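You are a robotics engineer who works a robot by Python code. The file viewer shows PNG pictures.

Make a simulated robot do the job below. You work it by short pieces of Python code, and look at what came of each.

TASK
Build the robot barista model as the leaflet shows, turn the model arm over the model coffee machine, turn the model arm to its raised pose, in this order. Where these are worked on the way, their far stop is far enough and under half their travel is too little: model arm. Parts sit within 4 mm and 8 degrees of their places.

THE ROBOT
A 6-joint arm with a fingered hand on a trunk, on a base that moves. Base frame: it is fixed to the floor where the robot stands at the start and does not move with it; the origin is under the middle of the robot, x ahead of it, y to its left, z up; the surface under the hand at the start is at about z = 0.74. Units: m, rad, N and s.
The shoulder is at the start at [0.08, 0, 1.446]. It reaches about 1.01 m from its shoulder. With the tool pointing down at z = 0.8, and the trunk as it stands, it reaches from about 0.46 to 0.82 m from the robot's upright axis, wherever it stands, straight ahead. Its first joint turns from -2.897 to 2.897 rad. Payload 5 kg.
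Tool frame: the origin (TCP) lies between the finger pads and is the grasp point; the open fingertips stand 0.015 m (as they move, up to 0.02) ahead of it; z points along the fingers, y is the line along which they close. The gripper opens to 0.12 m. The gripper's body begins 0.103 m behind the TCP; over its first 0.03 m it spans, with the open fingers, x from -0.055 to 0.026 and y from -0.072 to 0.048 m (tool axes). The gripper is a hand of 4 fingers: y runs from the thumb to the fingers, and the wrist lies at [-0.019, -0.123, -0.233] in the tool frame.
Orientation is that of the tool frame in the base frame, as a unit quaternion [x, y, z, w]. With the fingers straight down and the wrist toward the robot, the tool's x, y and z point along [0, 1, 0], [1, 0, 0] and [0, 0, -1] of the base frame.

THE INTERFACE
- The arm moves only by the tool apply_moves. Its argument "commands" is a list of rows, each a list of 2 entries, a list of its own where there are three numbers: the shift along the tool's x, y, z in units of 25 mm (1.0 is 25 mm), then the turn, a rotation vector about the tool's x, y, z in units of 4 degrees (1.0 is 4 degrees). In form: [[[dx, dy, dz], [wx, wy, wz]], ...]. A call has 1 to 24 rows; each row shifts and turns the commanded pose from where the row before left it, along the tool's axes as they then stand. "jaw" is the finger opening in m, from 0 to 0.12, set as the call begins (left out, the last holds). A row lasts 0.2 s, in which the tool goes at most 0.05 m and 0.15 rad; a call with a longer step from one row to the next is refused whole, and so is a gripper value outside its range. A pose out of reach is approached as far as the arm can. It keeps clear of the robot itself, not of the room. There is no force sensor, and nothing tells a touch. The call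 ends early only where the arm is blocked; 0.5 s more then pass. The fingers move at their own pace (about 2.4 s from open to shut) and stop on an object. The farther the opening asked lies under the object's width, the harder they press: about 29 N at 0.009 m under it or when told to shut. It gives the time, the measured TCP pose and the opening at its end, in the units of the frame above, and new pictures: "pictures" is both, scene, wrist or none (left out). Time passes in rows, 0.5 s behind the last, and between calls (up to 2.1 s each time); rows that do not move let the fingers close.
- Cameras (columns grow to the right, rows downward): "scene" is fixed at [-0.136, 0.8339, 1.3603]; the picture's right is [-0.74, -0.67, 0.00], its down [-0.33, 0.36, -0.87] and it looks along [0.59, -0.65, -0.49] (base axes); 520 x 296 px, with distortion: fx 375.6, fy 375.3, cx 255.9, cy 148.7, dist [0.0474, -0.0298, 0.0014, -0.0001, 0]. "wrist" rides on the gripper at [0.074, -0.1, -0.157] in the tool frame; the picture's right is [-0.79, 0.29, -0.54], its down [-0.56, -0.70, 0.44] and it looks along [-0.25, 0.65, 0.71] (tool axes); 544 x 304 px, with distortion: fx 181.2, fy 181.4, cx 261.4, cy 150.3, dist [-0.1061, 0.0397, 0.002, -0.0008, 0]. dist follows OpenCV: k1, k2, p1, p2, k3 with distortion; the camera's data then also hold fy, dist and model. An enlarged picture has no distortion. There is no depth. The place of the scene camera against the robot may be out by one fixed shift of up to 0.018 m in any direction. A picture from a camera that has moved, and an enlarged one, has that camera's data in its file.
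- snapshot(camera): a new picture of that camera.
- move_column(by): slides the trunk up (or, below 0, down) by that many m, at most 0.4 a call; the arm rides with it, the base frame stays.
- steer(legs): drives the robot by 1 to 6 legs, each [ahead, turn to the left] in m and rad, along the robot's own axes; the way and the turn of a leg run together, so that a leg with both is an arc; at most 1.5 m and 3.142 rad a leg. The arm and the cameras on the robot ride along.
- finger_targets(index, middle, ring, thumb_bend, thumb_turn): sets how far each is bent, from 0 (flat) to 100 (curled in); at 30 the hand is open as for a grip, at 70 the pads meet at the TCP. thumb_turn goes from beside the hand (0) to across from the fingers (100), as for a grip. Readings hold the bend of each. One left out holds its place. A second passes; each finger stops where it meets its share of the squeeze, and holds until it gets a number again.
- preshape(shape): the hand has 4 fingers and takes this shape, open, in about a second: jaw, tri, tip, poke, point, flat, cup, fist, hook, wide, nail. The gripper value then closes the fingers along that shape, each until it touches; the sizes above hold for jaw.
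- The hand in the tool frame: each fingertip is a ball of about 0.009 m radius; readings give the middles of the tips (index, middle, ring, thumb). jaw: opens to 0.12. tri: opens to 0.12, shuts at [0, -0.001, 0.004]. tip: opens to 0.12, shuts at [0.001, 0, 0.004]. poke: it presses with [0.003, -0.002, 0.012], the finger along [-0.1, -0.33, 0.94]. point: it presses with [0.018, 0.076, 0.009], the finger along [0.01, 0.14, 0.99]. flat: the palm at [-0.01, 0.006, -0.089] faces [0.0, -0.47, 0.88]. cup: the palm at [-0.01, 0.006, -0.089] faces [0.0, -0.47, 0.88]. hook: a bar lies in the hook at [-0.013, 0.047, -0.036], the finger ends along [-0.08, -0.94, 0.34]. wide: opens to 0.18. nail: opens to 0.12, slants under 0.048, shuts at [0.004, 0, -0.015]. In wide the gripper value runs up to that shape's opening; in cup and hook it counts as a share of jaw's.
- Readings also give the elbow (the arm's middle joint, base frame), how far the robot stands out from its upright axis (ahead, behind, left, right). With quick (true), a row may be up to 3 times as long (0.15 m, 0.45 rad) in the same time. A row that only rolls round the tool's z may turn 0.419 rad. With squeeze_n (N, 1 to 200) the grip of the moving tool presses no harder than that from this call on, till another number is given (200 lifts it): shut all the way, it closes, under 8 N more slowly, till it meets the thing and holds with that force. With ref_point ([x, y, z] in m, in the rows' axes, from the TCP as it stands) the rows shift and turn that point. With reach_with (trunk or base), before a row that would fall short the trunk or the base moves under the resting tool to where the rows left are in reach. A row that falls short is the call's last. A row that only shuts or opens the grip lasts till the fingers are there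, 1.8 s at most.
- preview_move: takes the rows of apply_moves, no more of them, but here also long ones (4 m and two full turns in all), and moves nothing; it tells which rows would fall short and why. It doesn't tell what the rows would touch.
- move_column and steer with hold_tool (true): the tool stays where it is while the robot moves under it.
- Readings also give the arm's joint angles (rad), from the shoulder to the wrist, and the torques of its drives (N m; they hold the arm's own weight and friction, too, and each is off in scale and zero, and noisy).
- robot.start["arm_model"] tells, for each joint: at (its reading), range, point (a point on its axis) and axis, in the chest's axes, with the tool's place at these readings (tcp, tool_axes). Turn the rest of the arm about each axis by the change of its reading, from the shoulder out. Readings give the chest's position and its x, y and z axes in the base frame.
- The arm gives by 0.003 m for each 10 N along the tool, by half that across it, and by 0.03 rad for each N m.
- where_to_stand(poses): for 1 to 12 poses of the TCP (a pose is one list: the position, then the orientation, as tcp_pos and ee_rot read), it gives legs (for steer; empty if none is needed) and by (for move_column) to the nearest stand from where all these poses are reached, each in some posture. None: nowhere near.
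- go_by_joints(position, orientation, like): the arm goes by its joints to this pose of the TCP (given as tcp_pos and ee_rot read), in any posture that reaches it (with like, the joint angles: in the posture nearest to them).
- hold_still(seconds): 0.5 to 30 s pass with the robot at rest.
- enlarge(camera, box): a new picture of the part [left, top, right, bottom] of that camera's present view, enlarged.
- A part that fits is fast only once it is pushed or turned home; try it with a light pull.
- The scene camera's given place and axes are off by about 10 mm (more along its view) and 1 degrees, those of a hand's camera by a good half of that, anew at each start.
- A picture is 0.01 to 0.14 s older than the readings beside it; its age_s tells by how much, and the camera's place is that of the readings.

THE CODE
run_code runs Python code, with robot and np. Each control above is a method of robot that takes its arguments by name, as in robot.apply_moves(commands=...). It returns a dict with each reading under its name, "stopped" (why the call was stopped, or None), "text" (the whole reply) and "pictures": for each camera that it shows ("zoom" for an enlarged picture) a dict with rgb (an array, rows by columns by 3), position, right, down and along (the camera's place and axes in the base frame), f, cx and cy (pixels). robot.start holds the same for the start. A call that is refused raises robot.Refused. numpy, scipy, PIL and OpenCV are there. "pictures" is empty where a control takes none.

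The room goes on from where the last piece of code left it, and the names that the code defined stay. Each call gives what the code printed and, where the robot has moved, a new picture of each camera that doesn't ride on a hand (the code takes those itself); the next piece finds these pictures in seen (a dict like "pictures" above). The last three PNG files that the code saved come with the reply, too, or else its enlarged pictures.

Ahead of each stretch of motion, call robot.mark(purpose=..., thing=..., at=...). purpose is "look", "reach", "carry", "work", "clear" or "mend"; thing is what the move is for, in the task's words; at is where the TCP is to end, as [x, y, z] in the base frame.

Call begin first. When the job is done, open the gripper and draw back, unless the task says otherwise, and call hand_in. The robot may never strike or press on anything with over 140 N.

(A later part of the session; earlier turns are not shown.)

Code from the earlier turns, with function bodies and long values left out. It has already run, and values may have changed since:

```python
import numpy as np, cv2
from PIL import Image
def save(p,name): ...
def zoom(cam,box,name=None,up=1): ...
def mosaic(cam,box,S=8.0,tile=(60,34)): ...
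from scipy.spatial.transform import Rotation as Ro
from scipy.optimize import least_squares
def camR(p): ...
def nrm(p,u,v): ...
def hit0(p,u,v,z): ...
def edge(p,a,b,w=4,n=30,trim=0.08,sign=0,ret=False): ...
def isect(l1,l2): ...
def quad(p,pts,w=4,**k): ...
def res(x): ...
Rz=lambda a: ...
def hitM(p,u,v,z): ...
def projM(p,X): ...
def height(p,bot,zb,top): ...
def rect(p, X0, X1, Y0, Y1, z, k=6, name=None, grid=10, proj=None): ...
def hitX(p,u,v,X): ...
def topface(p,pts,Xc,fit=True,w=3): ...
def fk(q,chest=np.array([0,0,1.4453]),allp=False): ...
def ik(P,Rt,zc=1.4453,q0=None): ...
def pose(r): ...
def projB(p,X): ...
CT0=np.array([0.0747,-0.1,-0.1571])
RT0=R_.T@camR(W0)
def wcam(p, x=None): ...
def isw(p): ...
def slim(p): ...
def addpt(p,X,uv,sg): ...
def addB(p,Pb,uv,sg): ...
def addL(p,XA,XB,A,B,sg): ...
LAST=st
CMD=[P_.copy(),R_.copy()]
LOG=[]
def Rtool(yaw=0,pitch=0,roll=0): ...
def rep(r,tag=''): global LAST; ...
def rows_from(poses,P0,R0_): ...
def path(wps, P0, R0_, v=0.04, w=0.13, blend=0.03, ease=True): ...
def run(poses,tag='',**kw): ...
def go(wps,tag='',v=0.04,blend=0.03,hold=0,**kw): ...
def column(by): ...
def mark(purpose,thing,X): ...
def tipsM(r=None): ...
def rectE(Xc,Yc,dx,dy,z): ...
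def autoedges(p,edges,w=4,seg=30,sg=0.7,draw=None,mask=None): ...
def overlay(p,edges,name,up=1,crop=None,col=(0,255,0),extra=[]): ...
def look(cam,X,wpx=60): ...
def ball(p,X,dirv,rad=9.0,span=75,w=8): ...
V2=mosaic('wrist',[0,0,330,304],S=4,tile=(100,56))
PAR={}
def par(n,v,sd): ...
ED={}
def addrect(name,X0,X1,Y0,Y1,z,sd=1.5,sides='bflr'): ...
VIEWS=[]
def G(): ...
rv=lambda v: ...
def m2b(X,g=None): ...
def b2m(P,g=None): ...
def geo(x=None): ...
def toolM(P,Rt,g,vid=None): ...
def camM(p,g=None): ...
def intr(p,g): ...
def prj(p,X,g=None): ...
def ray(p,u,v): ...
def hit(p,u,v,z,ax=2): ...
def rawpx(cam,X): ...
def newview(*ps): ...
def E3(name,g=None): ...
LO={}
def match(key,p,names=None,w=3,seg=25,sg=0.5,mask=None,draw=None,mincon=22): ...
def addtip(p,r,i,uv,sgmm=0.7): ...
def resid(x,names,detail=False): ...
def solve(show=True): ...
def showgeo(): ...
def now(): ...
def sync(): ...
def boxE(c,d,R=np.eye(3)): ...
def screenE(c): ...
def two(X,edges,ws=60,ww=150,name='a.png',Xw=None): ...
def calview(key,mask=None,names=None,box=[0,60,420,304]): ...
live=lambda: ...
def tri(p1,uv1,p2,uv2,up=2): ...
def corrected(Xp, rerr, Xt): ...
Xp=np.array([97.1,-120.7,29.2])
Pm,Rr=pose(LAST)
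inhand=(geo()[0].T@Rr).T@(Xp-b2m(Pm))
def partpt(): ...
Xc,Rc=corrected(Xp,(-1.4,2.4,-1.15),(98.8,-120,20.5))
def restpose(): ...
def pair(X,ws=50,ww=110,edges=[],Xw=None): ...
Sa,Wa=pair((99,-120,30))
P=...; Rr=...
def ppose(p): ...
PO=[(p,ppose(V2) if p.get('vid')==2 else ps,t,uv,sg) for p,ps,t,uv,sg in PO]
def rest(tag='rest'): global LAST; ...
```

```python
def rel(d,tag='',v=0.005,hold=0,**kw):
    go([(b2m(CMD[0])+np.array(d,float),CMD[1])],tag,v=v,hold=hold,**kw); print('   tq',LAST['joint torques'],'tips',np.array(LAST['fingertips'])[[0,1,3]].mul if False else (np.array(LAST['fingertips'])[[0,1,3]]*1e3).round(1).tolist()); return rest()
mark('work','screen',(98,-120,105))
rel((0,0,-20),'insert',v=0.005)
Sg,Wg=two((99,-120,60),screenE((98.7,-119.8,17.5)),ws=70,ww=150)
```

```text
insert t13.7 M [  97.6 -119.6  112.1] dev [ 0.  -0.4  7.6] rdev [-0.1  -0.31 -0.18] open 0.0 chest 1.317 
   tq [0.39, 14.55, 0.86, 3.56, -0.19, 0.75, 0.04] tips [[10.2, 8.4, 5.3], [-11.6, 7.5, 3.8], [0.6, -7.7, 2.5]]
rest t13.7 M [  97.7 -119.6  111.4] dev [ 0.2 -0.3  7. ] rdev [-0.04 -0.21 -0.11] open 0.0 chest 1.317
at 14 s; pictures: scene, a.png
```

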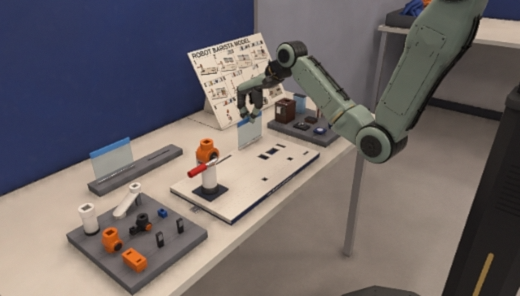

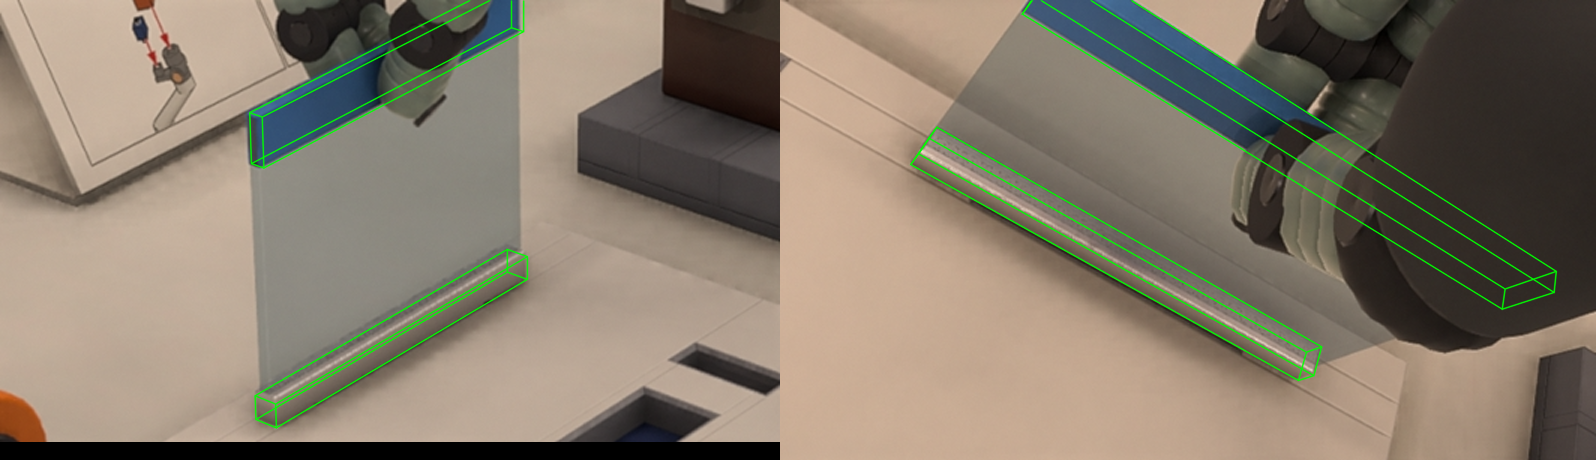

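```python
rel((0,0,11.5),'pull',v=0.005,hold=1)
Sg,Wg=two((99,-120,60),screenE((98.7,-119.8,17.5)),ws=70,ww=150)
```

```text
pull t14.9 M [  98.1 -118.9  117.1] dev [0.5 0.3 1.1] rdev [-0.18 -0.07 -0.02] open 0.0 chest 1.316 
   tq [-0.39, 18.73, 0.88, 7.89, 0.42, 1.22, 0.04] tips [[10.2, 8.4, 5.3], [-11.6, 7.5, 3.8], [0.6, -7.7, 2.5]]
rest t14.9 M [  98.4 -119.8  116.8] dev [ 0.9 -0.5  0.8] rdev [-0.13  0.12 -0.13] open 0.0 chest 1.316
at 15 s; pictures: scene, a.png
```

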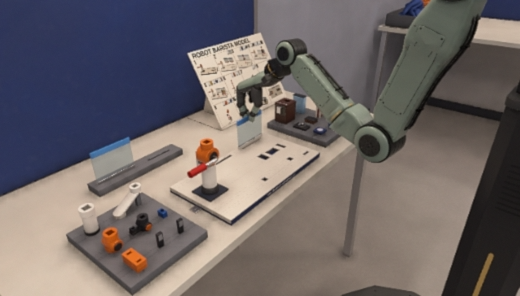

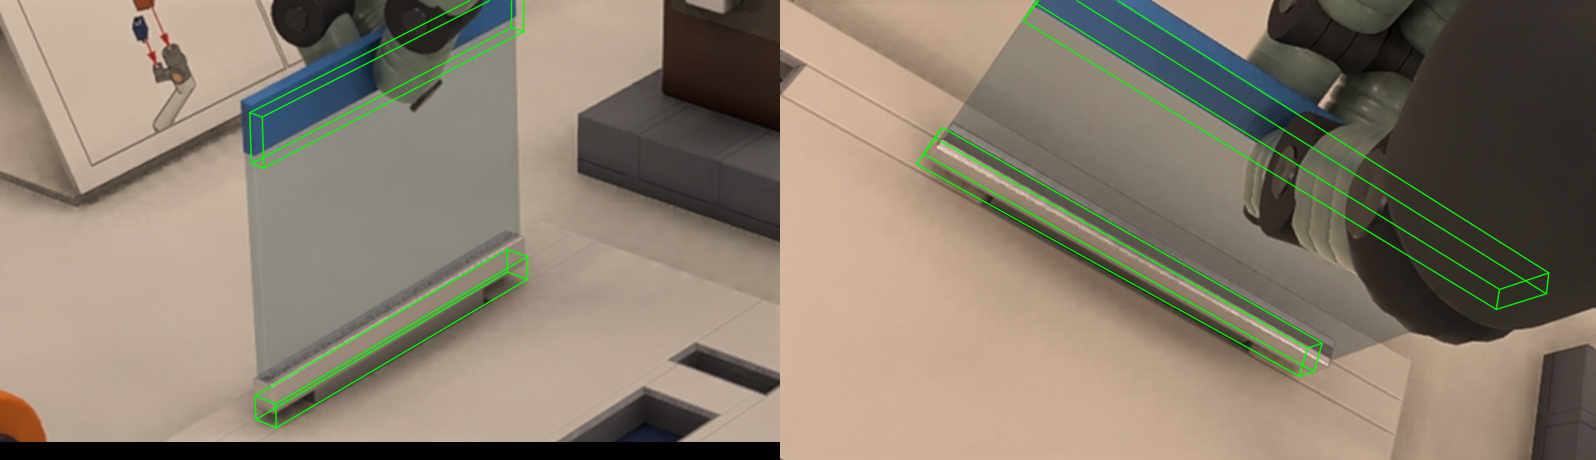

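```python
mark('work','screen',(98,-120,108))
X0=b2m(CMD[0])
go([(X0+[0,0,6],CMD[1])],'up',v=0.006)
rel((-0.4,0,-26),'press',v=0.006,hold=1)
Sa=look('scene',(99,-90,25),36); overlay(Sa,screenE((98.7,-119.8,17.5)),'a.png',up=2);
```

```text
up t15.6 M [  97.5 -118.5  122.8] dev [-0.1  0.7  0.8] rdev [-0.18 -0.07 -0.02] open 0.0 chest 1.316 
press t17.1 M [  98.7 -119.1  112.3] dev [ 1.6  0.2 16.3] rdev [-0.02 -0.72 -0.19] open 0.0 chest 1.316 
   tq [-2.27, 5.92, 0.5, -1.01, -0.29, -0.36, -0.13] tips [[10.4, 7.5, 4.2], [-11.7, 8.3, 3.3], [-0.4, -8.5, 2.9]]
rest t17.1 M [  98.7 -121.3  111.2] dev [ 1.5 -2.1 15.2] rdev [-0.2  -0.71 -0.04] open 0.0 chest 1.316
at 17 s; pictures: scene, a.png
```

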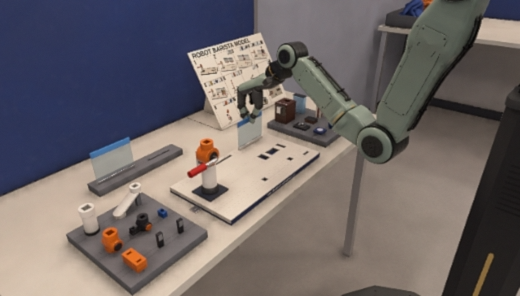

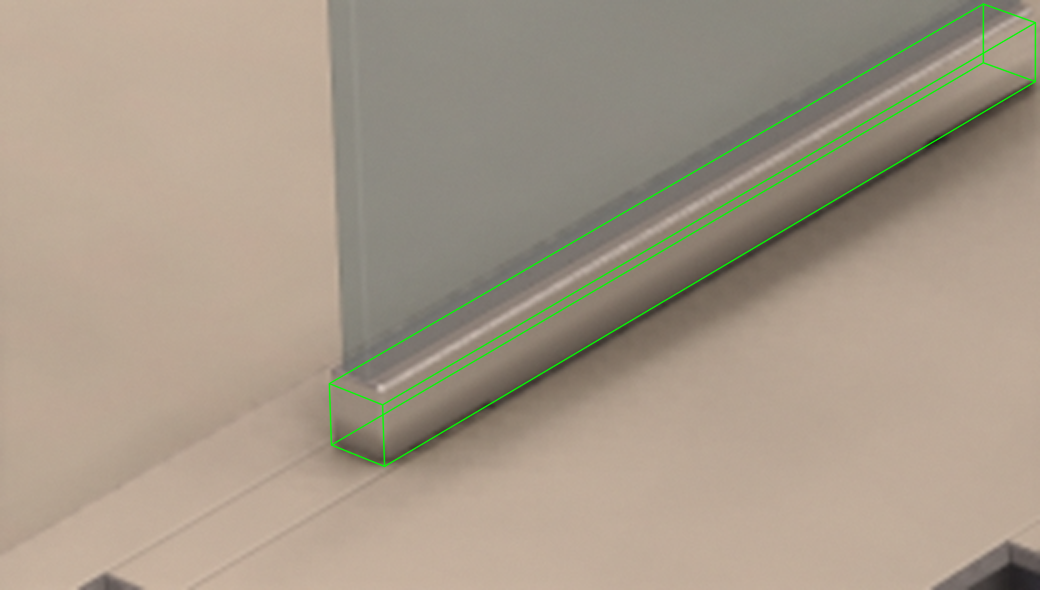

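```python
rel((0,0,17.6),'pull',v=0.007,hold=1)
Sa=look('scene',(99,-90,25),36); overlay(Sa,screenE((98.7,-119.8,17.5)),'a.png',up=1.5);
```

```text
pull t18.2 M [  97.2 -119.2  111.2] dev [ 0.1  0.1 -2.4] rdev [-0.33  0.1  -0.18] open 0.0 chest 1.317 
   tq [-3.56, 19.52, 0.56, 8.86, 1.48, 1.47, 0.36] tips [[10.4, 7.9, 5.2], [-11.6, 7.9, 3.7], [-0.4, -8.5, 2.9]]
rest t18.2 M [  97.6 -120.7  111.3] dev [ 0.4 -1.4 -2.2] rdev [-0.12  0.3  -0.06] open 0.0 chest 1.317
at 18 s; pictures: scene, a.png
```

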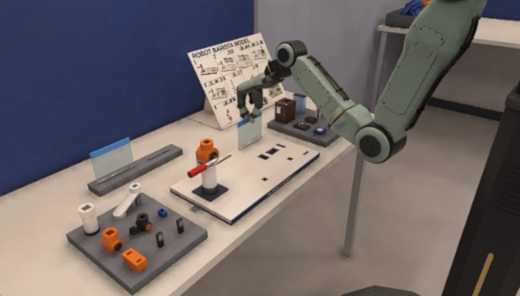

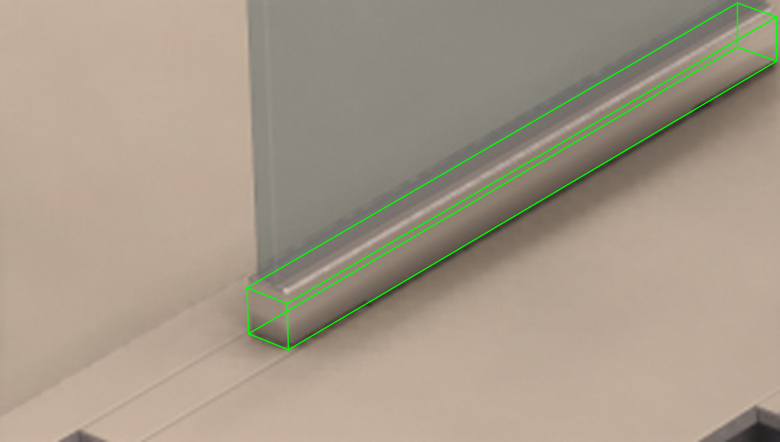

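```python
rel((0,0,2.4),'pull',v=0.005,hold=1)
Sa=look('scene',(99,-90,25),36); overlay(Sa,screenE((98.7,-119.8,17.5)),'a.png',up=1);
```

```text
pull t18.8 M [  97.6 -118.3  117.6] dev [0.4 0.9 1.6] rdev [-0.09  0.01 -0.18] open 0.0 chest 1.317 
   tq [-1.36, 19.02, -0.12, 8.04, 0.34, 1.08, 0.13] tips [[10.4, 7.9, 5.2], [-11.6, 7.9, 3.7], [0.1, -7.8, 3.3]]
rest t18.8 M [  98.3 -118.6  117.3] dev [1.1 0.7 1.3] rdev [-0.19  0.08 -0.11] open 0.0 chest 1.317
at 19 s; pictures: scene, a.png
```

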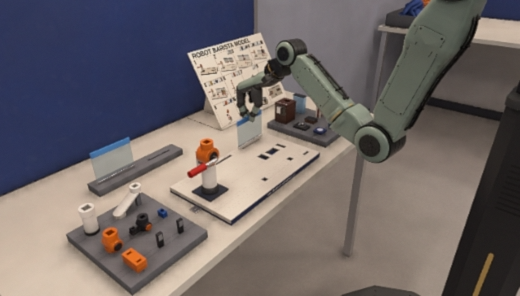

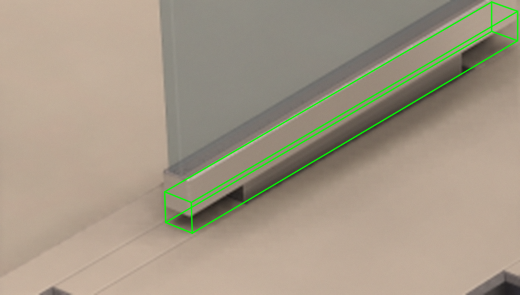

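```python
X0=b2m(CMD[0])
go([(X0+[0,0,6],CMD[1])],'up',v=0.006)
rel((0,0,-25),'press',v=0.007,hold=1)
rel((0,0,15.8),'pull',v=0.007,hold=1)
Sa=look('scene',(99,-90,25),36); overlay(Sa,screenE((98.7,-119.8,17.5)),'a.png',up=1);
```

```text
up t19.5 M [  97.3 -117.4  123.7] dev [0.2 1.9 1.7] rdev [-0.09  0.01 -0.18] open 0.0 chest 1.317 
press t20.8 M [  97.5 -119.7  111. ] dev [ 0.3 -0.5 14. ] rdev [-0.02 -0.72 -0.1 ] open 0.0 chest 1.317 
   tq [-2.4, 8.16, 0.45, -0.26, -0.12, -0.16, 0.02] tips [[10.4, 7.9, 5.2], [-11.0, 7.9, 2.8], [0.0, -9.3, 2.8]]
rest t20.8 M [  97.8 -119.6  110.6] dev [ 0.7 -0.3 13.6] rdev [-0.04 -0.65 -0.08] open 0.0 chest 1.317 
pull t21.9 M [  96.9 -120.   112.2] dev [-0.3 -0.7 -0.6] rdev [-0.17  0.09 -0.18] open 0.0 chest 1.315 
   tq [-2.88, 20.07, 0.9, 8.37, 1.32, 1.56, 0.26] tips [[10.4, 7.9, 5.2], [-10.8, 7.2, 3.9], [0.0, -9.3, 2.8]]
rest t21.9 M [  98.3 -120.4  112.9] dev [ 1.1 -1.1  0.1] rdev [-0.19  0.26 -0.25] open 0.0 chest 1.315
at 22 s; pictures: scene, a.png
```

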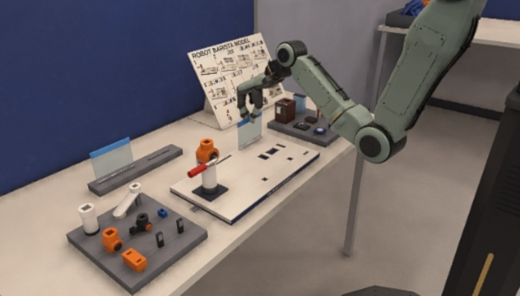

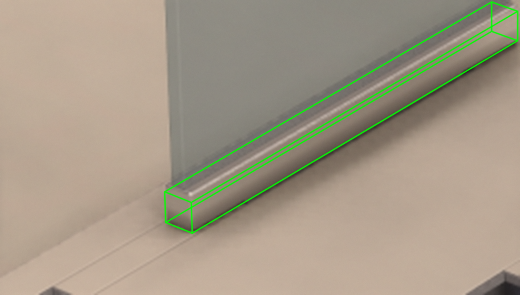

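```python
def grip(j,tag='grip',**kw):
    run([(CMD[0].copy(),CMD[1].copy())],tag,jaw=j,**kw); print('   tips',(np.array(LAST['fingertips'])[[0,1,3]]*1e3).round(1).tolist(),LAST['bend'])
mark('clear','screen',(98,-120,150))
grip(0.03,'open')
X0=b2m(CMD[0])
mark('reach','screen',(274,274.6,118))
print(robot.preview_move(commands=rows_from([(m2b((274,274.6,160)),Rtool()),(m2b((274,274.6,118)),Rtool())],*CMD))['text'])
r=go([(X0+[0,0,45],Rtool()),((274,274.6,165),Rtool()),((274,274.6,140),Rtool())],'reach',v=0.045,blend=0.02); rest()
for k in PAR:
    if k.startswith('v'): PAR[k][2]=0.7 if int(k[-1])<3 else 1.5
def newview(*ps):
    vid=len(VIEWS); VIEWS.append(LAST)
    for i in range(6): par('v%d.%d'%(vid,i),0,0.7 if i<3 else 1.5)
    for p in ps: p['vid']=vid
    return vid
V4,dr=calview('V4',names=[n for n in ED if not n.startswith(('_','s2'))],box=[0,60,300,304],mask=lambda a:a[0]>930 and a[1]<790)
S4=look('scene',(274,274.6,130),50); S4['vid']=V4['vid']
for i in (0,1): c=ball(S4,tipsM()[i],(-1,0,-0.3),span=70,w=7); print(c)
print({k:round(v[0],2) for k,v in PAR.items() if k.startswith('v')})
overlay(V4,[],'a.png',extra=dr); overlay(S4,[(t,t+[0,0,-9]) for t in tipsM()]+screenE((274.86,274.64,21.65)),'b.png',up=1.5);
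```

```text
open t23.7 M [  98.1 -118.1  115.4] dev [0.9 1.1 2.6] rdev [-0.25  0.01 -0.18] open 30.6 chest 1.316 
   tips [[11.0, 23.5, 4.8], [-11.6, 24.1, 5.7], [0.2, -24.7, 2.3]] [60.0, 60.0, 95.0, 60.0, 100.0]
every row is in reach
fingertips at the last pose, as now bent (base frame): [[0.795, 0.422, 0.855], [0.796, 0.4, 0.855], [0.765, 0.376, 0.926], [0.746, 0.408, 0.857]]
reach t26.8 M [274.1 274.6 141.7] dev [ 0.1 -0.   1.7] rdev [ 0.  0. -0.] open 31.0 chest 1.316 
rest t26.8 M [275.2 274.9 141.2] dev [1.2 0.3 1.2] rdev [-0.01  0.09  0.01] open 31.0 chest 1.316 
yaw=56.37(2.05) Tx=511.23(0.79) Cx=-616.99(1.38) crx=0.10(1.29) hx=-5.66(0.70) hrx=-0.81(1.92) Ty=120.15(0.79) Cy=735.54(1.27) cry=-0.04(1.18) hy=9.92(0.90) hry=1.16(1.31) Tz=739.92(0.64) Cz=621.68(1.23) crz=-0.02(1.09) hz=2.62(0.93) hrz=-3.71(2.08) sf=-0.16(1.61) scx=0.11(1.49) scy=-0.35(1.52) wf=-1.75(1.98) wcx=-1.59(1.86) wcy=-3.04(1.93) zP=17.53(0.10) zT=21.68(0.07) z0=0.00(0.01) zS=122.22(0.24)
{'BP': (136, 0.08), 'TL': (67, 0.21), 'TR': (46, 0.19), 'SR': (59, 0.27), 'W0': (79, 0.12), 'V1': (70, 0.18), 'V2': (30, 0.1), 'V3': (46, 0.26), 'V4': (19, 0.06)}
tips [[0.3, 0.8], [-1.0, -1.1], [-0.6, 0.4], [-0.1, -0.2], [-0.4, 0.0], [-0.3, -0.8], [-0.5, -0.6], [0.2, 0.1], [1.2, 1.0], [0.3, -0.9], [0.6, -0.1], [-0.3, -0.9], [0.3, -0.2], [0.1, 0.4], [0.8, -0.2], [-0.4, 0.9]]
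(array([163.6449, 109.0889]), np.float64(9.509021817081752), np.float64(0.8780487804878049), array([164.5203, 110.7174]))
(array([237.1357,  78.4613]), np.float64(9.36273089736716), np.float64(0.4146341463414634), array([239.4967,  82.5057]))
{'v0.0': 0.46, 'v0.1': -0.26, 'v0.2': 0.53, 'v0.3': 0.7, 'v0.4': -0.67, 'v0.5': 0.57, 'v1.0': 0.13, 'v1.1': 0.31, 'v1.2': 0.12, 'v1.3': -0.97, 'v1.4': -0.18, 'v1.5': -1.54, 'v2.0': -0.47, 'v2.1': 0.85, 'v2.2': -0.39, 'v2.3': 0.14, 'v2.4': 0.47, 'v2.5': 0.81, 'v3.0': -0.28, 'v3.1': -0.36, 'v3.2': -0.52, 'v3.3': 0.22, 'v3.4': -0.15, 'v3.5': 0.44, 'v4.0': 0.17, 'v4.1': -0.54, 'v4.2': 0.27, 'v4.3': -0.15, 'v4.4': 0.1, 'v4.5': -0.48}
at 27 s; pictures: scene, a.png, b.png
```

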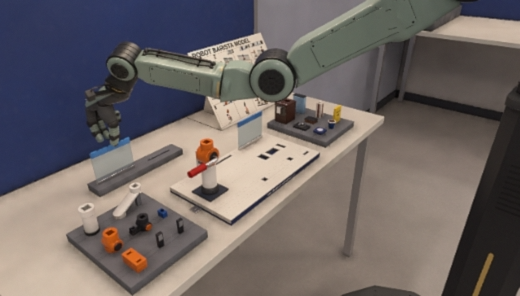

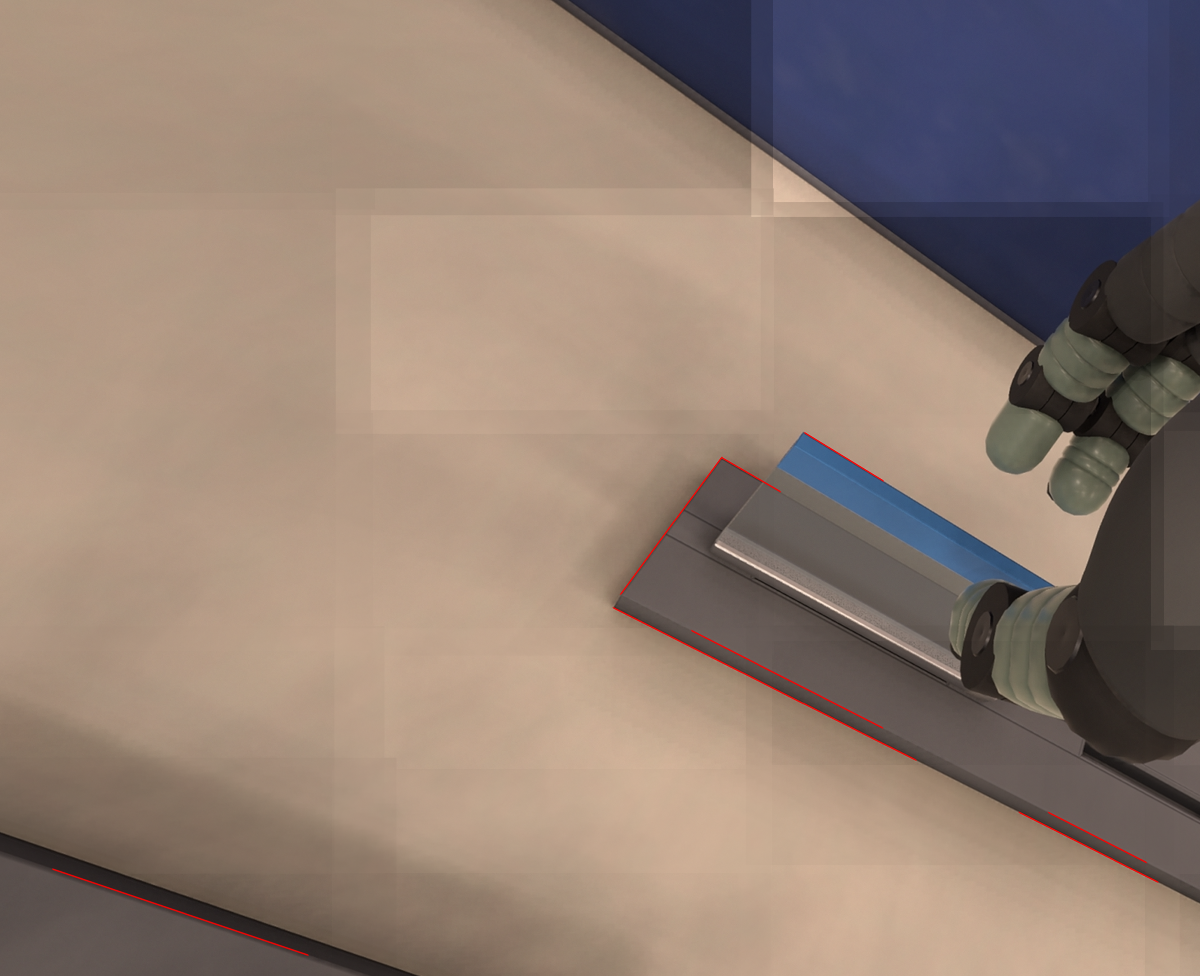

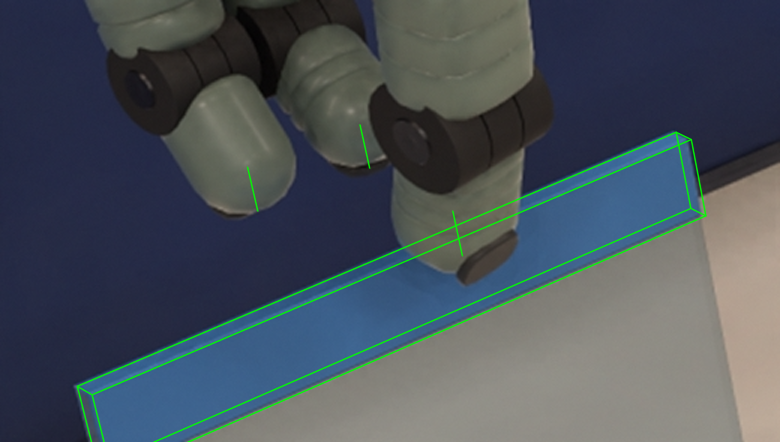

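```python
addtip(S4,LAST,0,(163.6,109.1))
go([((273.6,274.6,116.5),Rtool())],'down',v=0.015)
grip(0.0,'close'); rest()
Xg=b2m(CMD[0]); Rg=CMD[1].copy()
off=Xg-np.array([274.85,274.64,21.7]); print(off)
mark('carry','screen',(98.7,19.6,111))
T=np.array([98.7,19.8,17.5])+off
r=run(path([(m2b(Xg+[0,0,22]),Rg)],*CMD,v=0.011,ease=False)+path([(m2b(Xg+[-20,-20,38]),Rg),(m2b(T+[0,0,28]),Rg),(m2b(T+[0,0,16]),Rg)],m2b(Xg+[0,0,22]),Rg,v=0.04,blend=0.015),'carry'); rest()
Sa,Wa=pair((99,20,35),ws=56,ww=125)
```

```text
down t27.8 M [274.9 274.9 118. ] dev [1.3 0.3 1.5] rdev [ 0.08 -0.08 -0.15] open 31.0 chest 1.316 
close t29.9 M [274.1 276.  119.3] dev [0.5 1.4 2.8] rdev [ 0.24 -0.25 -0.15] open 0.3 chest 1.317 
   tips [[8.5, 5.1, 5.7], [-15.3, 6.3, 4.2], [-0.9, -10.7, 2.4]] [70.0, 71.0, 99.0, 68.0, 100.0]
rest t29.9 M [275.2 275.4 117.6] dev [1.6 0.8 1.1] rdev [ 0.21 -0.13 -0.02] open 0.3 chest 1.317 
[-1.25 -0.04 94.8 ]
carry t32.8 M [ 98.1  19.4 128.5] dev [ 0.7 -0.4  0.2] rdev [ 0.24 -0.09 -0.15] open 0.0 chest 1.317 
rest t32.8 M [ 98.6  18.4 128.2] dev [ 1.2 -1.3 -0.1] rdev [ 0.12 -0.01 -0.27] open 0.0 chest 1.317
at 33 s; pictures: scene, a.png, b.png
```

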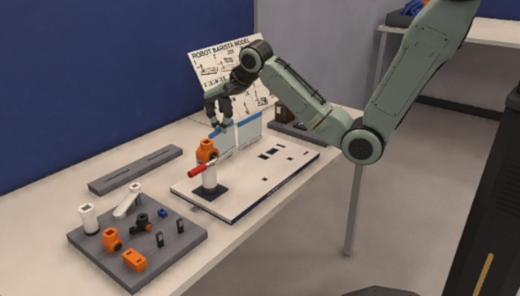

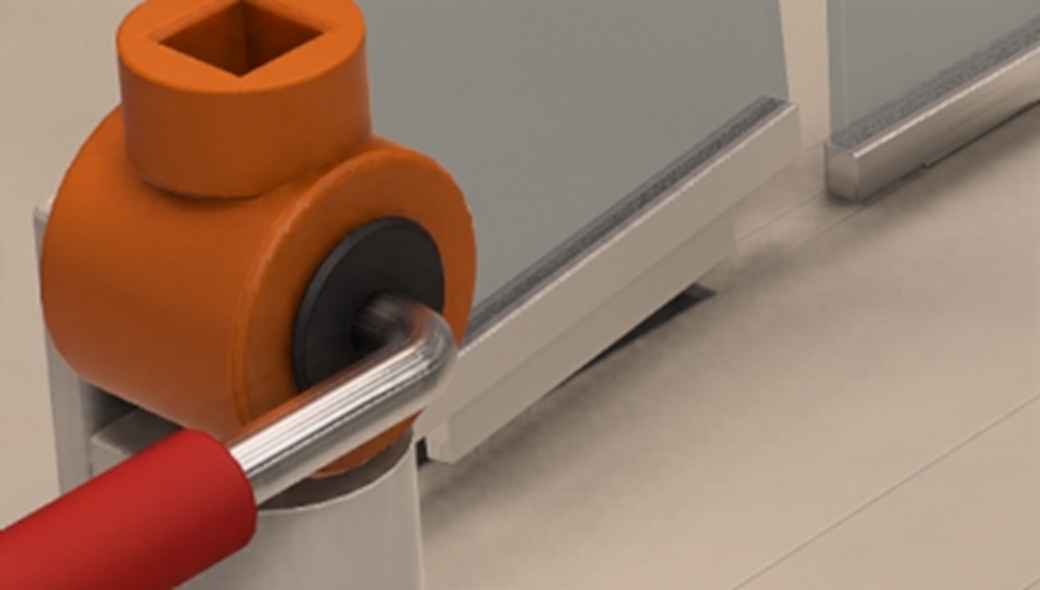

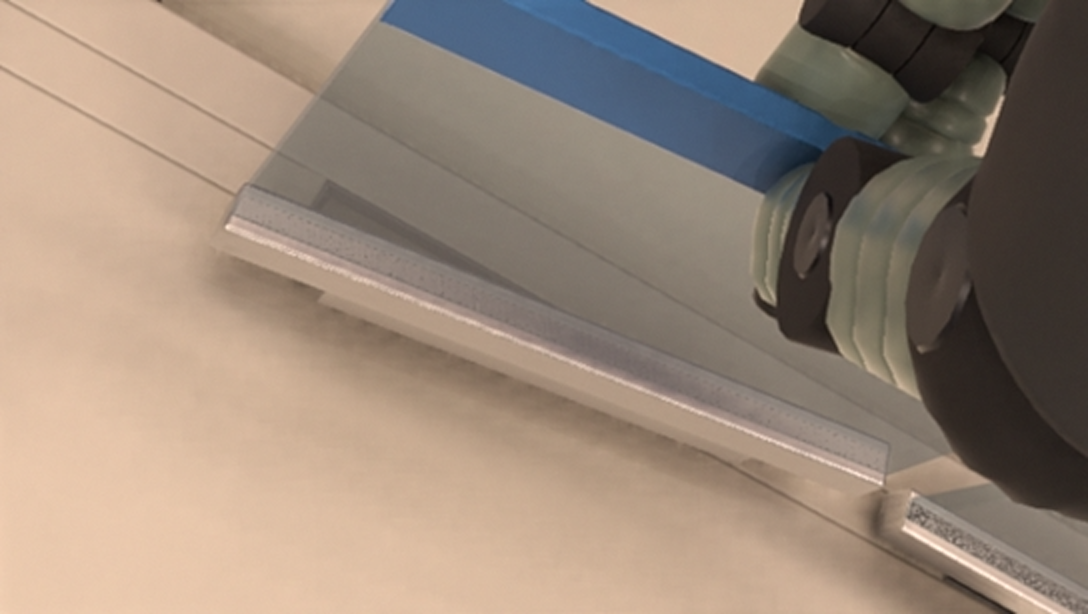

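```python
print(LAST['fingertips'],LAST['bend'],LAST['joint torques'])
for n,s_,w_ in [('rail FR',(798,106),(882,487)),('rail BR',(765,97),(888,443)),('tab FL',(452,463),(319,299))]: print(n,*tri(Sa,s_,Wa,w_))
Sb,Wb=pair((99,20,115),ws=56,ww=125,Xw=(99,50,95))
```

```text
[[0.0049, 0.0026, 0.0044], [-0.0085, 0.0051, 0.0035], [-0.0322, -0.005, -0.0776], [-0.0034, -0.0122, 0.0031]] [71.0, 71.0, 100.0, 68.0, 100.0] [-1.25, 21.11, 0.13, 7.46, -0.25, 1.02, 0.16]
rail FR [ 93.5 -44.8  44.8] 1.0
rail BR [100.6 -43.9  44.4] 0.6
tab FL [83.8 52.7 23.3] 1.1
at 33 s; pictures: a.png, b.png
```

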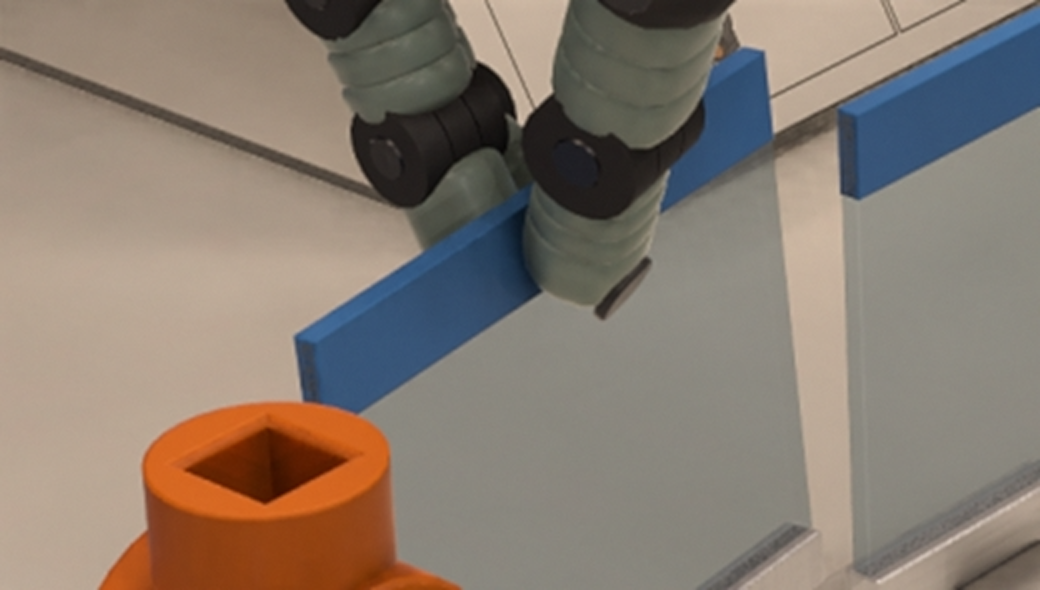

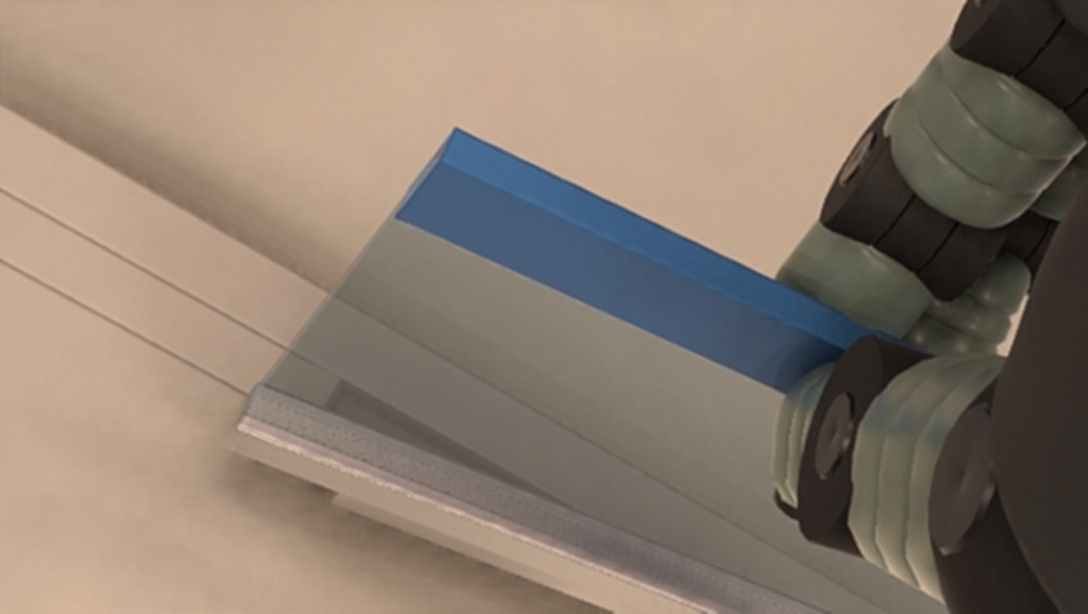

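```python
def fitpose(obs,X0,up=2,rprior=None):
    def f(x):
        Q=Ro.from_rotvec(np.radians(x[3:])).as_matrix(); out=[]
        for p,uv,X in obs:
            Y=x[:3]+Q@np.array(X,float); out+=list((prj(p,Y)[0]-((np.array(uv)+0.5)/up-0.5))/p['f']*np.linalg.norm(Y-camM(p)[0]))
        if rprior: out+=list(x[3:]*0.3/rprior)
        return np.array(out)
    so=least_squares(f,np.r_[X0,0,0,0],loss='soft_l1',f_scale=0.5); print('pose',so.x.round(2),'res',so.fun.round(1)); return so.x
x=fitpose([(Sb,(295,336),(2.35,60,100.5)),(Sb,(314,345),(-2.35,60,100.5)),(Sb,(745,47),(2.35,-60,100.5)),(Sb,(765,54),(-2.35,-60,100.5)),(Wb,(456,127),(2.35,60,100.5)),(Wb,(441,159),(-2.35,60,100.5)),
 (Wb,(238,429),(-3.6,59.5,10)),(Wb,(259,383),(3.6,59.5,10)),(Sa,(798,106),(-3.6,-59.5,10)),(Sa,(765,97),(3.6,-59.5,10)),(Wa,(882,487),(-3.6,-59.5,10)),(Wa,(888,443),(3.6,-59.5,10)),(Sa,(452,463),(-2.7,40,-10)),(Wa,(319,299),(-2.7,40,-10))],(99,20,33))
Q=Ro.from_rotvec(np.radians(x[3:])).as_matrix(); print(x[:3]+Q@[0,40,-10],x[:3]+Q@[0,-40,-10])
```

```text
pose [90.77 13.56 32.53 -1.3   3.56  6.29] res [ 0.1  0.3  0.8 -0.3  0.1  0.2  0.5 -0.2 -0.  -0.6 -0.1 -0.3 -0.1 -0.7  0.1 -0.4  0.5  0.   0.3  0.2  0.3 -1.   0.4 -0.6  1.1  1.4 -1.   0.4]
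[85.7519 53.0517 21.7812] [ 94.5684 -26.4462  23.3134]
at 33 s; pictures: none, as the robot has not moved
```

```python
def corrected(Xp,rerr,Xt,usecmd=False):
    Rm=geo()[0]; P,Rr=CMD; Q=Ro.from_rotvec(-np.radians(rerr)).as_matrix()   # relative to the commanded pose
    return np.array(Xt,float)+Q@(b2m(P)-np.array(Xp,float)), Rm@Q@Rm.T@Rr
Xc,Rc=corrected(x[:3],x[3:],(98.6,19.9,31.5))
r=go([(Xc,Rc)],'align',v=0.007,hold=1); rest(); print(LAST['fingertips'])
def screenE(c):
    c=np.array(c,float); return boxE(c+[0,0,92.5],(4.7,120,16))+boxE(c+[0,0,5],(7.6,120,10))+boxE(c+[0,0,-5],(5.4,80,10))
Sg,Wg=two((99,10,70),screenE((98.6,19.9,31.5)),ws=70,ww=140,Xw=(99,30,60))
```

```text
align t33.7 M [100.5  23.7 129.7] dev [0.6 0.2 2. ] rdev [ 0.11 -0.3   0.23] open 0.0 chest 1.317 
rest t33.7 M [101.1  21.  128.4] dev [ 1.3 -2.5  0.7] rdev [ 0.01 -0.01  0.23] open 0.0 chest 1.317 
[[0.0061, 0.0035, 0.0043], [-0.0078, 0.0052, 0.0041], [-0.0322, -0.005, -0.0776], [-0.0026, -0.012, 0.002]]
at 34 s; pictures: scene, a.png
```

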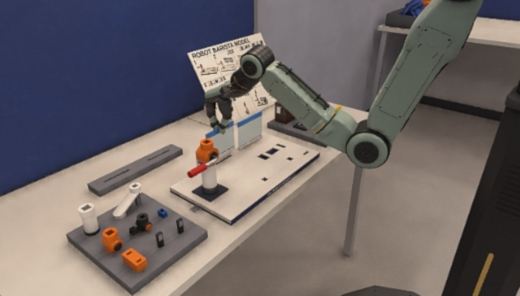

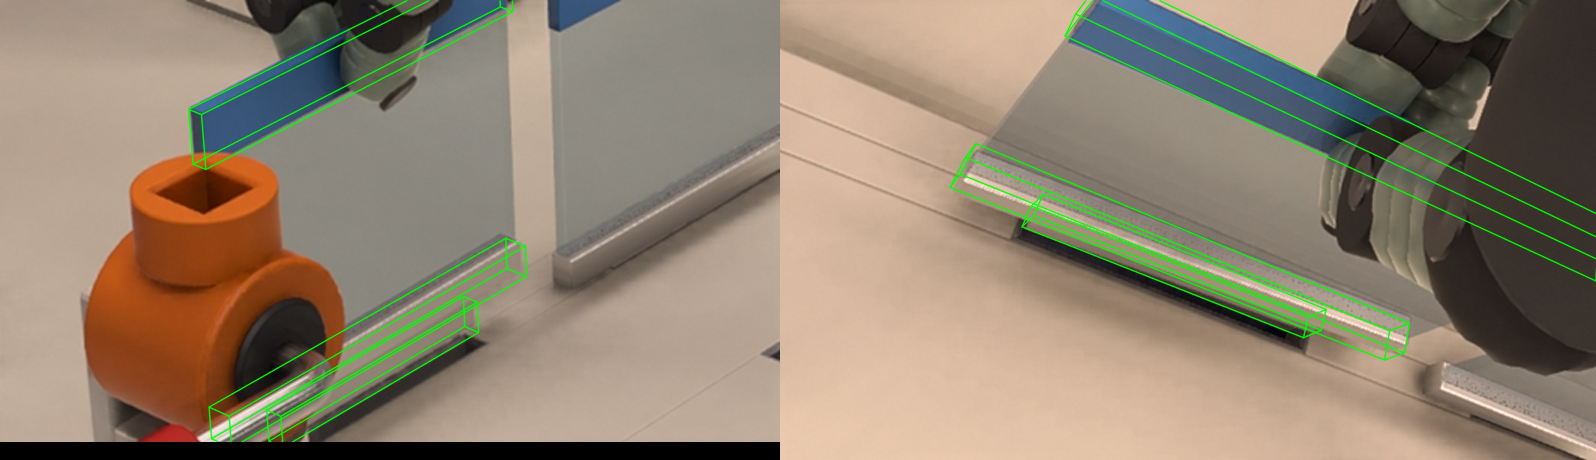

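```python
def quickview(box=[0,60,420,304],names=None,mask=None,show=False,keep=None):
    V=mosaic('wrist',box,S=4,tile=(140,78)); vid=newview(V); key=keep or 'tmp'
    nm=[n for n in (names or live()) if not n.endswith('l_z0')]
    names6=['v%d.%d'%(vid,i) for i in range(6)]; sd=np.array([PAR[k][2] for k in names6]); dr=[]
    for w in (6,3):
        dr=[]; n=match(key,V,w=w,mask=mask,names=nm,draw=dr); ob=LO[key][1]
        if n<3: break
        g=G(); X=np.array([[g[k] for k in e] for nm_,_,_ in ob for e in ED[nm_]]); uv=np.array([o[1] for o in ob]); sg=np.array([o[2] for o in ob])
        def f(x):
            g.update(zip(names6,x)); C,Rr=camM(V,g); ff,cx,cy=intr(V,g); c=(X-C)@Rr; n_=np.cross(c[0::2],c[1::2]); n_/=np.linalg.norm(n_[:,:2],axis=1)[:,None]
            return np.r_[(n_[:,0]*(uv[:,0]-cx)+n_[:,1]*(uv[:,1]-cy)+n_[:,2]*ff)/sg,x/sd]
        so=least_squares(f,np.zeros(6),loss='cauchy',f_scale=1.5)
        for k,v in zip(names6,so.x): PAR[k][0]=float(v)
    if n>=3: print('view',vid,'n',n,'corr',so.x.round(2),'med',np.median(np.abs(so.fun[:-6])).round(2))
    if not keep: LO.pop(key,None)
    if show: Image.fromarray(overlay(V,[],None,extra=dr)).resize((V['rgb'].shape[1]//2,V['rgb'].shape[0]//2)).save('c.png')
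    return vid
mark('work','screen',(100,23,114))
rel((-0.4,0,-26.5),'press',v=0.006,hold=1)
Sg,Wg=two((99,10,60),screenE((98.6,19.9,17.5)),ws=70,ww=140,Xw=(99,30,50))
```

```text
press t35.7 M [101.1  24.5 112.6] dev [ 1.7  1.  11.4] rdev [ 0.15 -0.71  0.39] open 0.9 chest 1.318 
   tq [-0.55, 7.74, -0.18, 1.25, -0.24, -0.65, 0.05] tips [[7.0, 3.7, 3.4], [-17.3, 5.5, 4.2], [-5.3, -11.4, 2.7]]
rest t35.7 M [101.7  23.9 112.7] dev [ 2.3  0.5 11.6] rdev [ 0.22 -0.65  0.5 ] open 0.9 chest 1.318
at 36 s; pictures: scene, a.png
```

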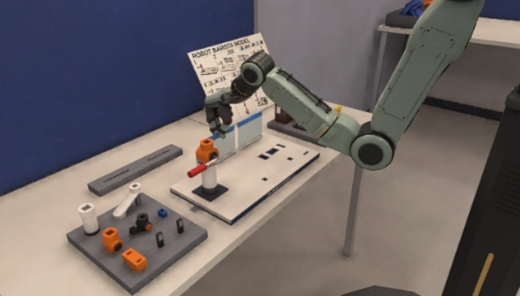

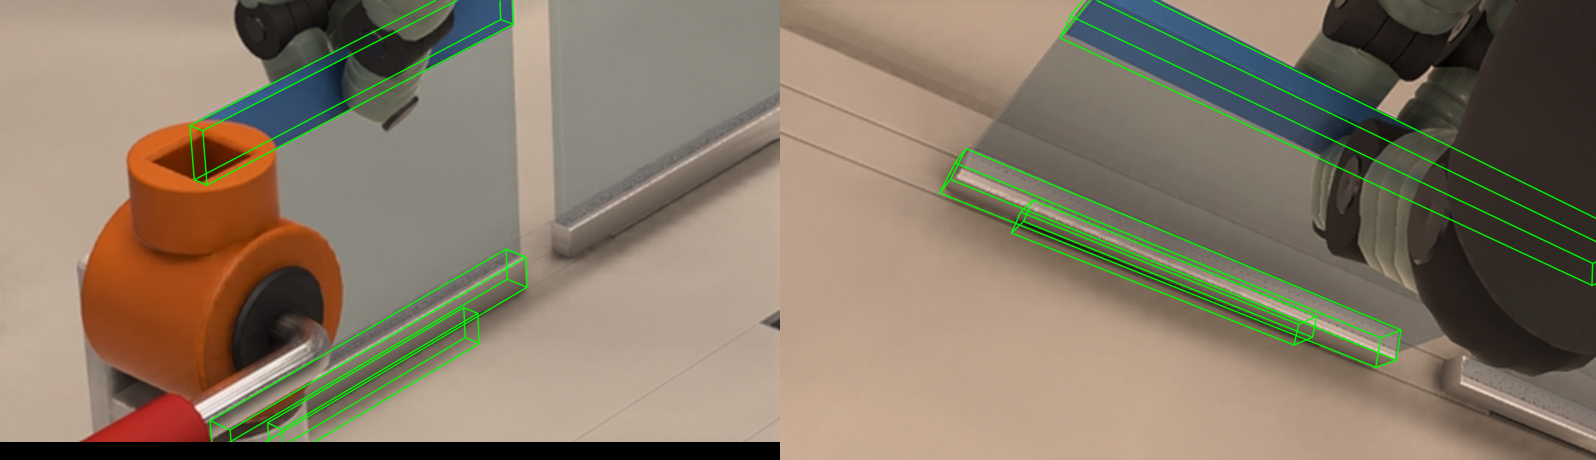

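```python
rel((0,0,13.2),'pull',v=0.007,hold=1)
Sg,Wg=two((99,-20,30),screenE((98.6,19.9,17.5)),ws=36,ww=100,Xw=(99,50,25))
q0=np.array(LAST['joint angles'])
for zc in (1.317,1.40,1.47):
  for k,X,yw in [('drip',(25,-322,37),-90),('dripUp',(25,-322,100),-90),('dripD',(11,-78,32),-90),('dripDup',(11,-78,100),-90),('cup',(-60,-385,45),-90),('cup',(-60,-385,45),-45),('cup',(-60,-385,45),0),('tank',(110,-434,85),-90),('tankD',(11,-172,85),-90),('cardD',(-69,19,35),-90),('cardD',(-69,19,35),0),('signD',(-81,-182,70),0)]:
    q,e=ik(m2b(X),Rtool(yw),zc,q0); pts=fk(q,np.array([0,0,zc]),True)[2]
    print(zc,'%-7s'%k,yw,'err %.4f'%e,q.round(2),'elbow',pts[3].round(2))
```

```text
pull t36.6 M [100.3  24.2 114.7] dev [0.9 0.8 0.3] rdev [0.23 0.1  0.07] open 0.7 chest 1.316 
   tq [0.72, 20.18, 0.37, 9.47, -0.62, 0.86, 0.06] tips [[7.0, 3.7, 3.4], [-17.3, 5.5, 4.2], [-5.3, -11.4, 2.7]]
rest t36.6 M [101.7  24.2 113.8] dev [ 2.2  0.7 -0.5] rdev [0.23 0.12 0.19] open 0.7 chest 1.316 
1.317 drip    -90 err 0.0000 [ 0.17  0.21  0.    1.72 -0.63 -1.72  1.18] elbow [ 0.2  -0.02  0.93]
1.317 dripUp  -90 err 0.0000 [ 0.17  0.26  0.    1.84 -0.66 -1.86  1.07] elbow [ 0.22 -0.02  0.93]
1.317 dripD   -90 err 0.0076 [-0.37  0.19  0.    1.72 -0.69 -2.01  1.61] elbow [0.19 0.04 0.92]
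1.317 dripDup -90 err 0.0456 [-0.36  0.18  0.    1.87 -0.74 -2.01  1.49] elbow [0.18 0.04 0.92]
1.317 cup     -90 err 0.0000 [ 0.38  0.07  0.    1.92 -0.58 -1.67  0.98] elbow [ 0.14 -0.03  0.91]
1.317 cup     -45 err 0.0000 [ 0.61 -0.03  0.    2.04 -0.08 -1.37  0.11] elbow [ 0.1  -0.02  0.91]
1.317 cup     0 err 0.0000 [ 0.82  0.09  0.    1.9   0.48 -1.55 -0.78] elbow [ 0.13 -0.05  0.91]
1.317 tank    -90 err 0.0000 [ 0.33  0.52  0.    1.38 -0.59 -1.62  1.07] elbow [ 0.3  -0.08  0.98]
1.317 tankD   -90 err 0.0074 [-0.16  0.18  0.    1.89 -0.73 -2.01  1.33] elbow [0.19 0.02 0.92]
1.317 cardD   -90 err 0.0578 [-0.62  0.04  0.    1.83 -0.64 -2.01  1.85] elbow [0.12 0.03 0.91]
1.317 cardD   0 err 0.0000 [-0.43 -0.26  0.    2.22 -0.22 -1.36  0.35] elbow [ 0.02 -0.03  0.91]
1.317 signD   0 err 0.0000 [ 0.37 -0.24  0.    2.32  0.25 -1.48 -0.37] elbow [0.02 0.02 0.91]
1.4 drip    -90 err 0.0000 [ 0.17  0.18  0.    1.51 -0.63 -1.53  1.31] elbow [ 0.19 -0.02  1.01]
1.4 dripUp  -90 err 0.0000 [ 0.17  0.2   0.    1.67 -0.63 -1.68  1.21] elbow [ 0.2  -0.02  1.01]
1.4 dripD   -90 err 0.0000 [-0.37  0.18  0.    1.5  -0.64 -1.85  1.76] elbow [0.18 0.04 1.01]
1.4 dripDup -90 err 0.0000 [-0.37  0.19  0.    1.68 -0.68 -2.    1.63] elbow [0.19 0.04 1.01]
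1.4 cup     -90 err 0.0000 [ 0.38  0.04  0.    1.72 -0.58 -1.47  1.11] elbow [ 0.13 -0.02  0.99]
1.4 cup     -45 err 0.0000 [ 0.61 -0.07  0.    1.83 -0.08 -1.12  0.13] elbow [ 0.09 -0.01  0.99]
1.4 cup     0 err 0.0000 [ 0.83  0.05  0.    1.7   0.5  -1.33 -0.9 ] elbow [ 0.12 -0.04  1.  ]
1.4 tank    -90 err 0.0000 [ 0.33  0.5   0.    1.18 -0.6  -1.43  1.2 ] elbow [ 0.3  -0.07  1.06]
1.4 tankD   -90 err 0.0000 [-0.16  0.14  0.    1.71 -0.67 -1.86  1.49] elbow [0.17 0.02 1.  ]
1.4 cardD   -90 err 0.0070 [-0.65  0.09  0.    1.61 -0.59 -2.01  1.99] elbow [0.14 0.05 1.  ]
1.4 cardD   0 err 0.0000 [-0.43 -0.29  0.    2.   -0.25 -1.11  0.41] elbow [ 0.01 -0.03  1.  ]
1.4 signD   0 err 0.0000 [ 0.37 -0.3   0.    2.11  0.27 -1.22 -0.44] elbow [0.   0.03 1.  ]
1.47 drip    -90 err 0.0000 [ 0.17  0.2   0.    1.28 -0.64 -1.36  1.44] elbow [ 0.2  -0.02  1.08]
1.47 dripUp  -90 err 0.0000 [ 0.17  0.18  0.    1.49 -0.63 -1.52  1.33] elbow [ 0.19 -0.02  1.08]
1.47 dripD   -90 err 0.0000 [-0.37  0.2   0.    1.27 -0.61 -1.68  1.89] elbow [0.19 0.04 1.08]
1.47 dripDup -90 err 0.0000 [-0.37  0.18  0.    1.5  -0.64 -1.84  1.76] elbow [0.18 0.04 1.08]
1.47 cup     -90 err 0.0000 [ 0.38  0.04  0.    1.5  -0.6  -1.29  1.23] elbow [ 0.13 -0.02  1.07]
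1.47 cup     -45 err 0.0000 [ 0.61 -0.07  0.    1.62 -0.09 -0.92  0.15] elbow [ 0.09 -0.01  1.06]
1.47 cup     0 err 0.0000 [ 0.83  0.06  0.    1.49  0.53 -1.15 -1.  ] elbow [ 0.12 -0.05  1.07]
1.47 tank    -90 err 0.0000 [ 0.33  0.52  0.    0.93 -0.63 -1.24  1.33] elbow [ 0.3  -0.08  1.14]
1.47 tankD   -90 err 0.0000 [-0.16  0.13  0.    1.52 -0.65 -1.7   1.61] elbow [0.17 0.01 1.07]
1.47 cardD   -90 err 0.0000 [-0.65  0.12  0.    1.38 -0.55 -1.86  2.11] elbow [0.15 0.05 1.07]
1.47 cardD   0 err 0.0000 [-0.43 -0.28  0.    1.78 -0.28 -0.92  0.47] elbow [ 0.01 -0.03  1.07]
1.47 signD   0 err 0.0000 [ 0.37 -0.3   0.    1.91  0.29 -1.02 -0.5 ] elbow [0.   0.03 1.07]
at 37 s; pictures: scene, a.png
```

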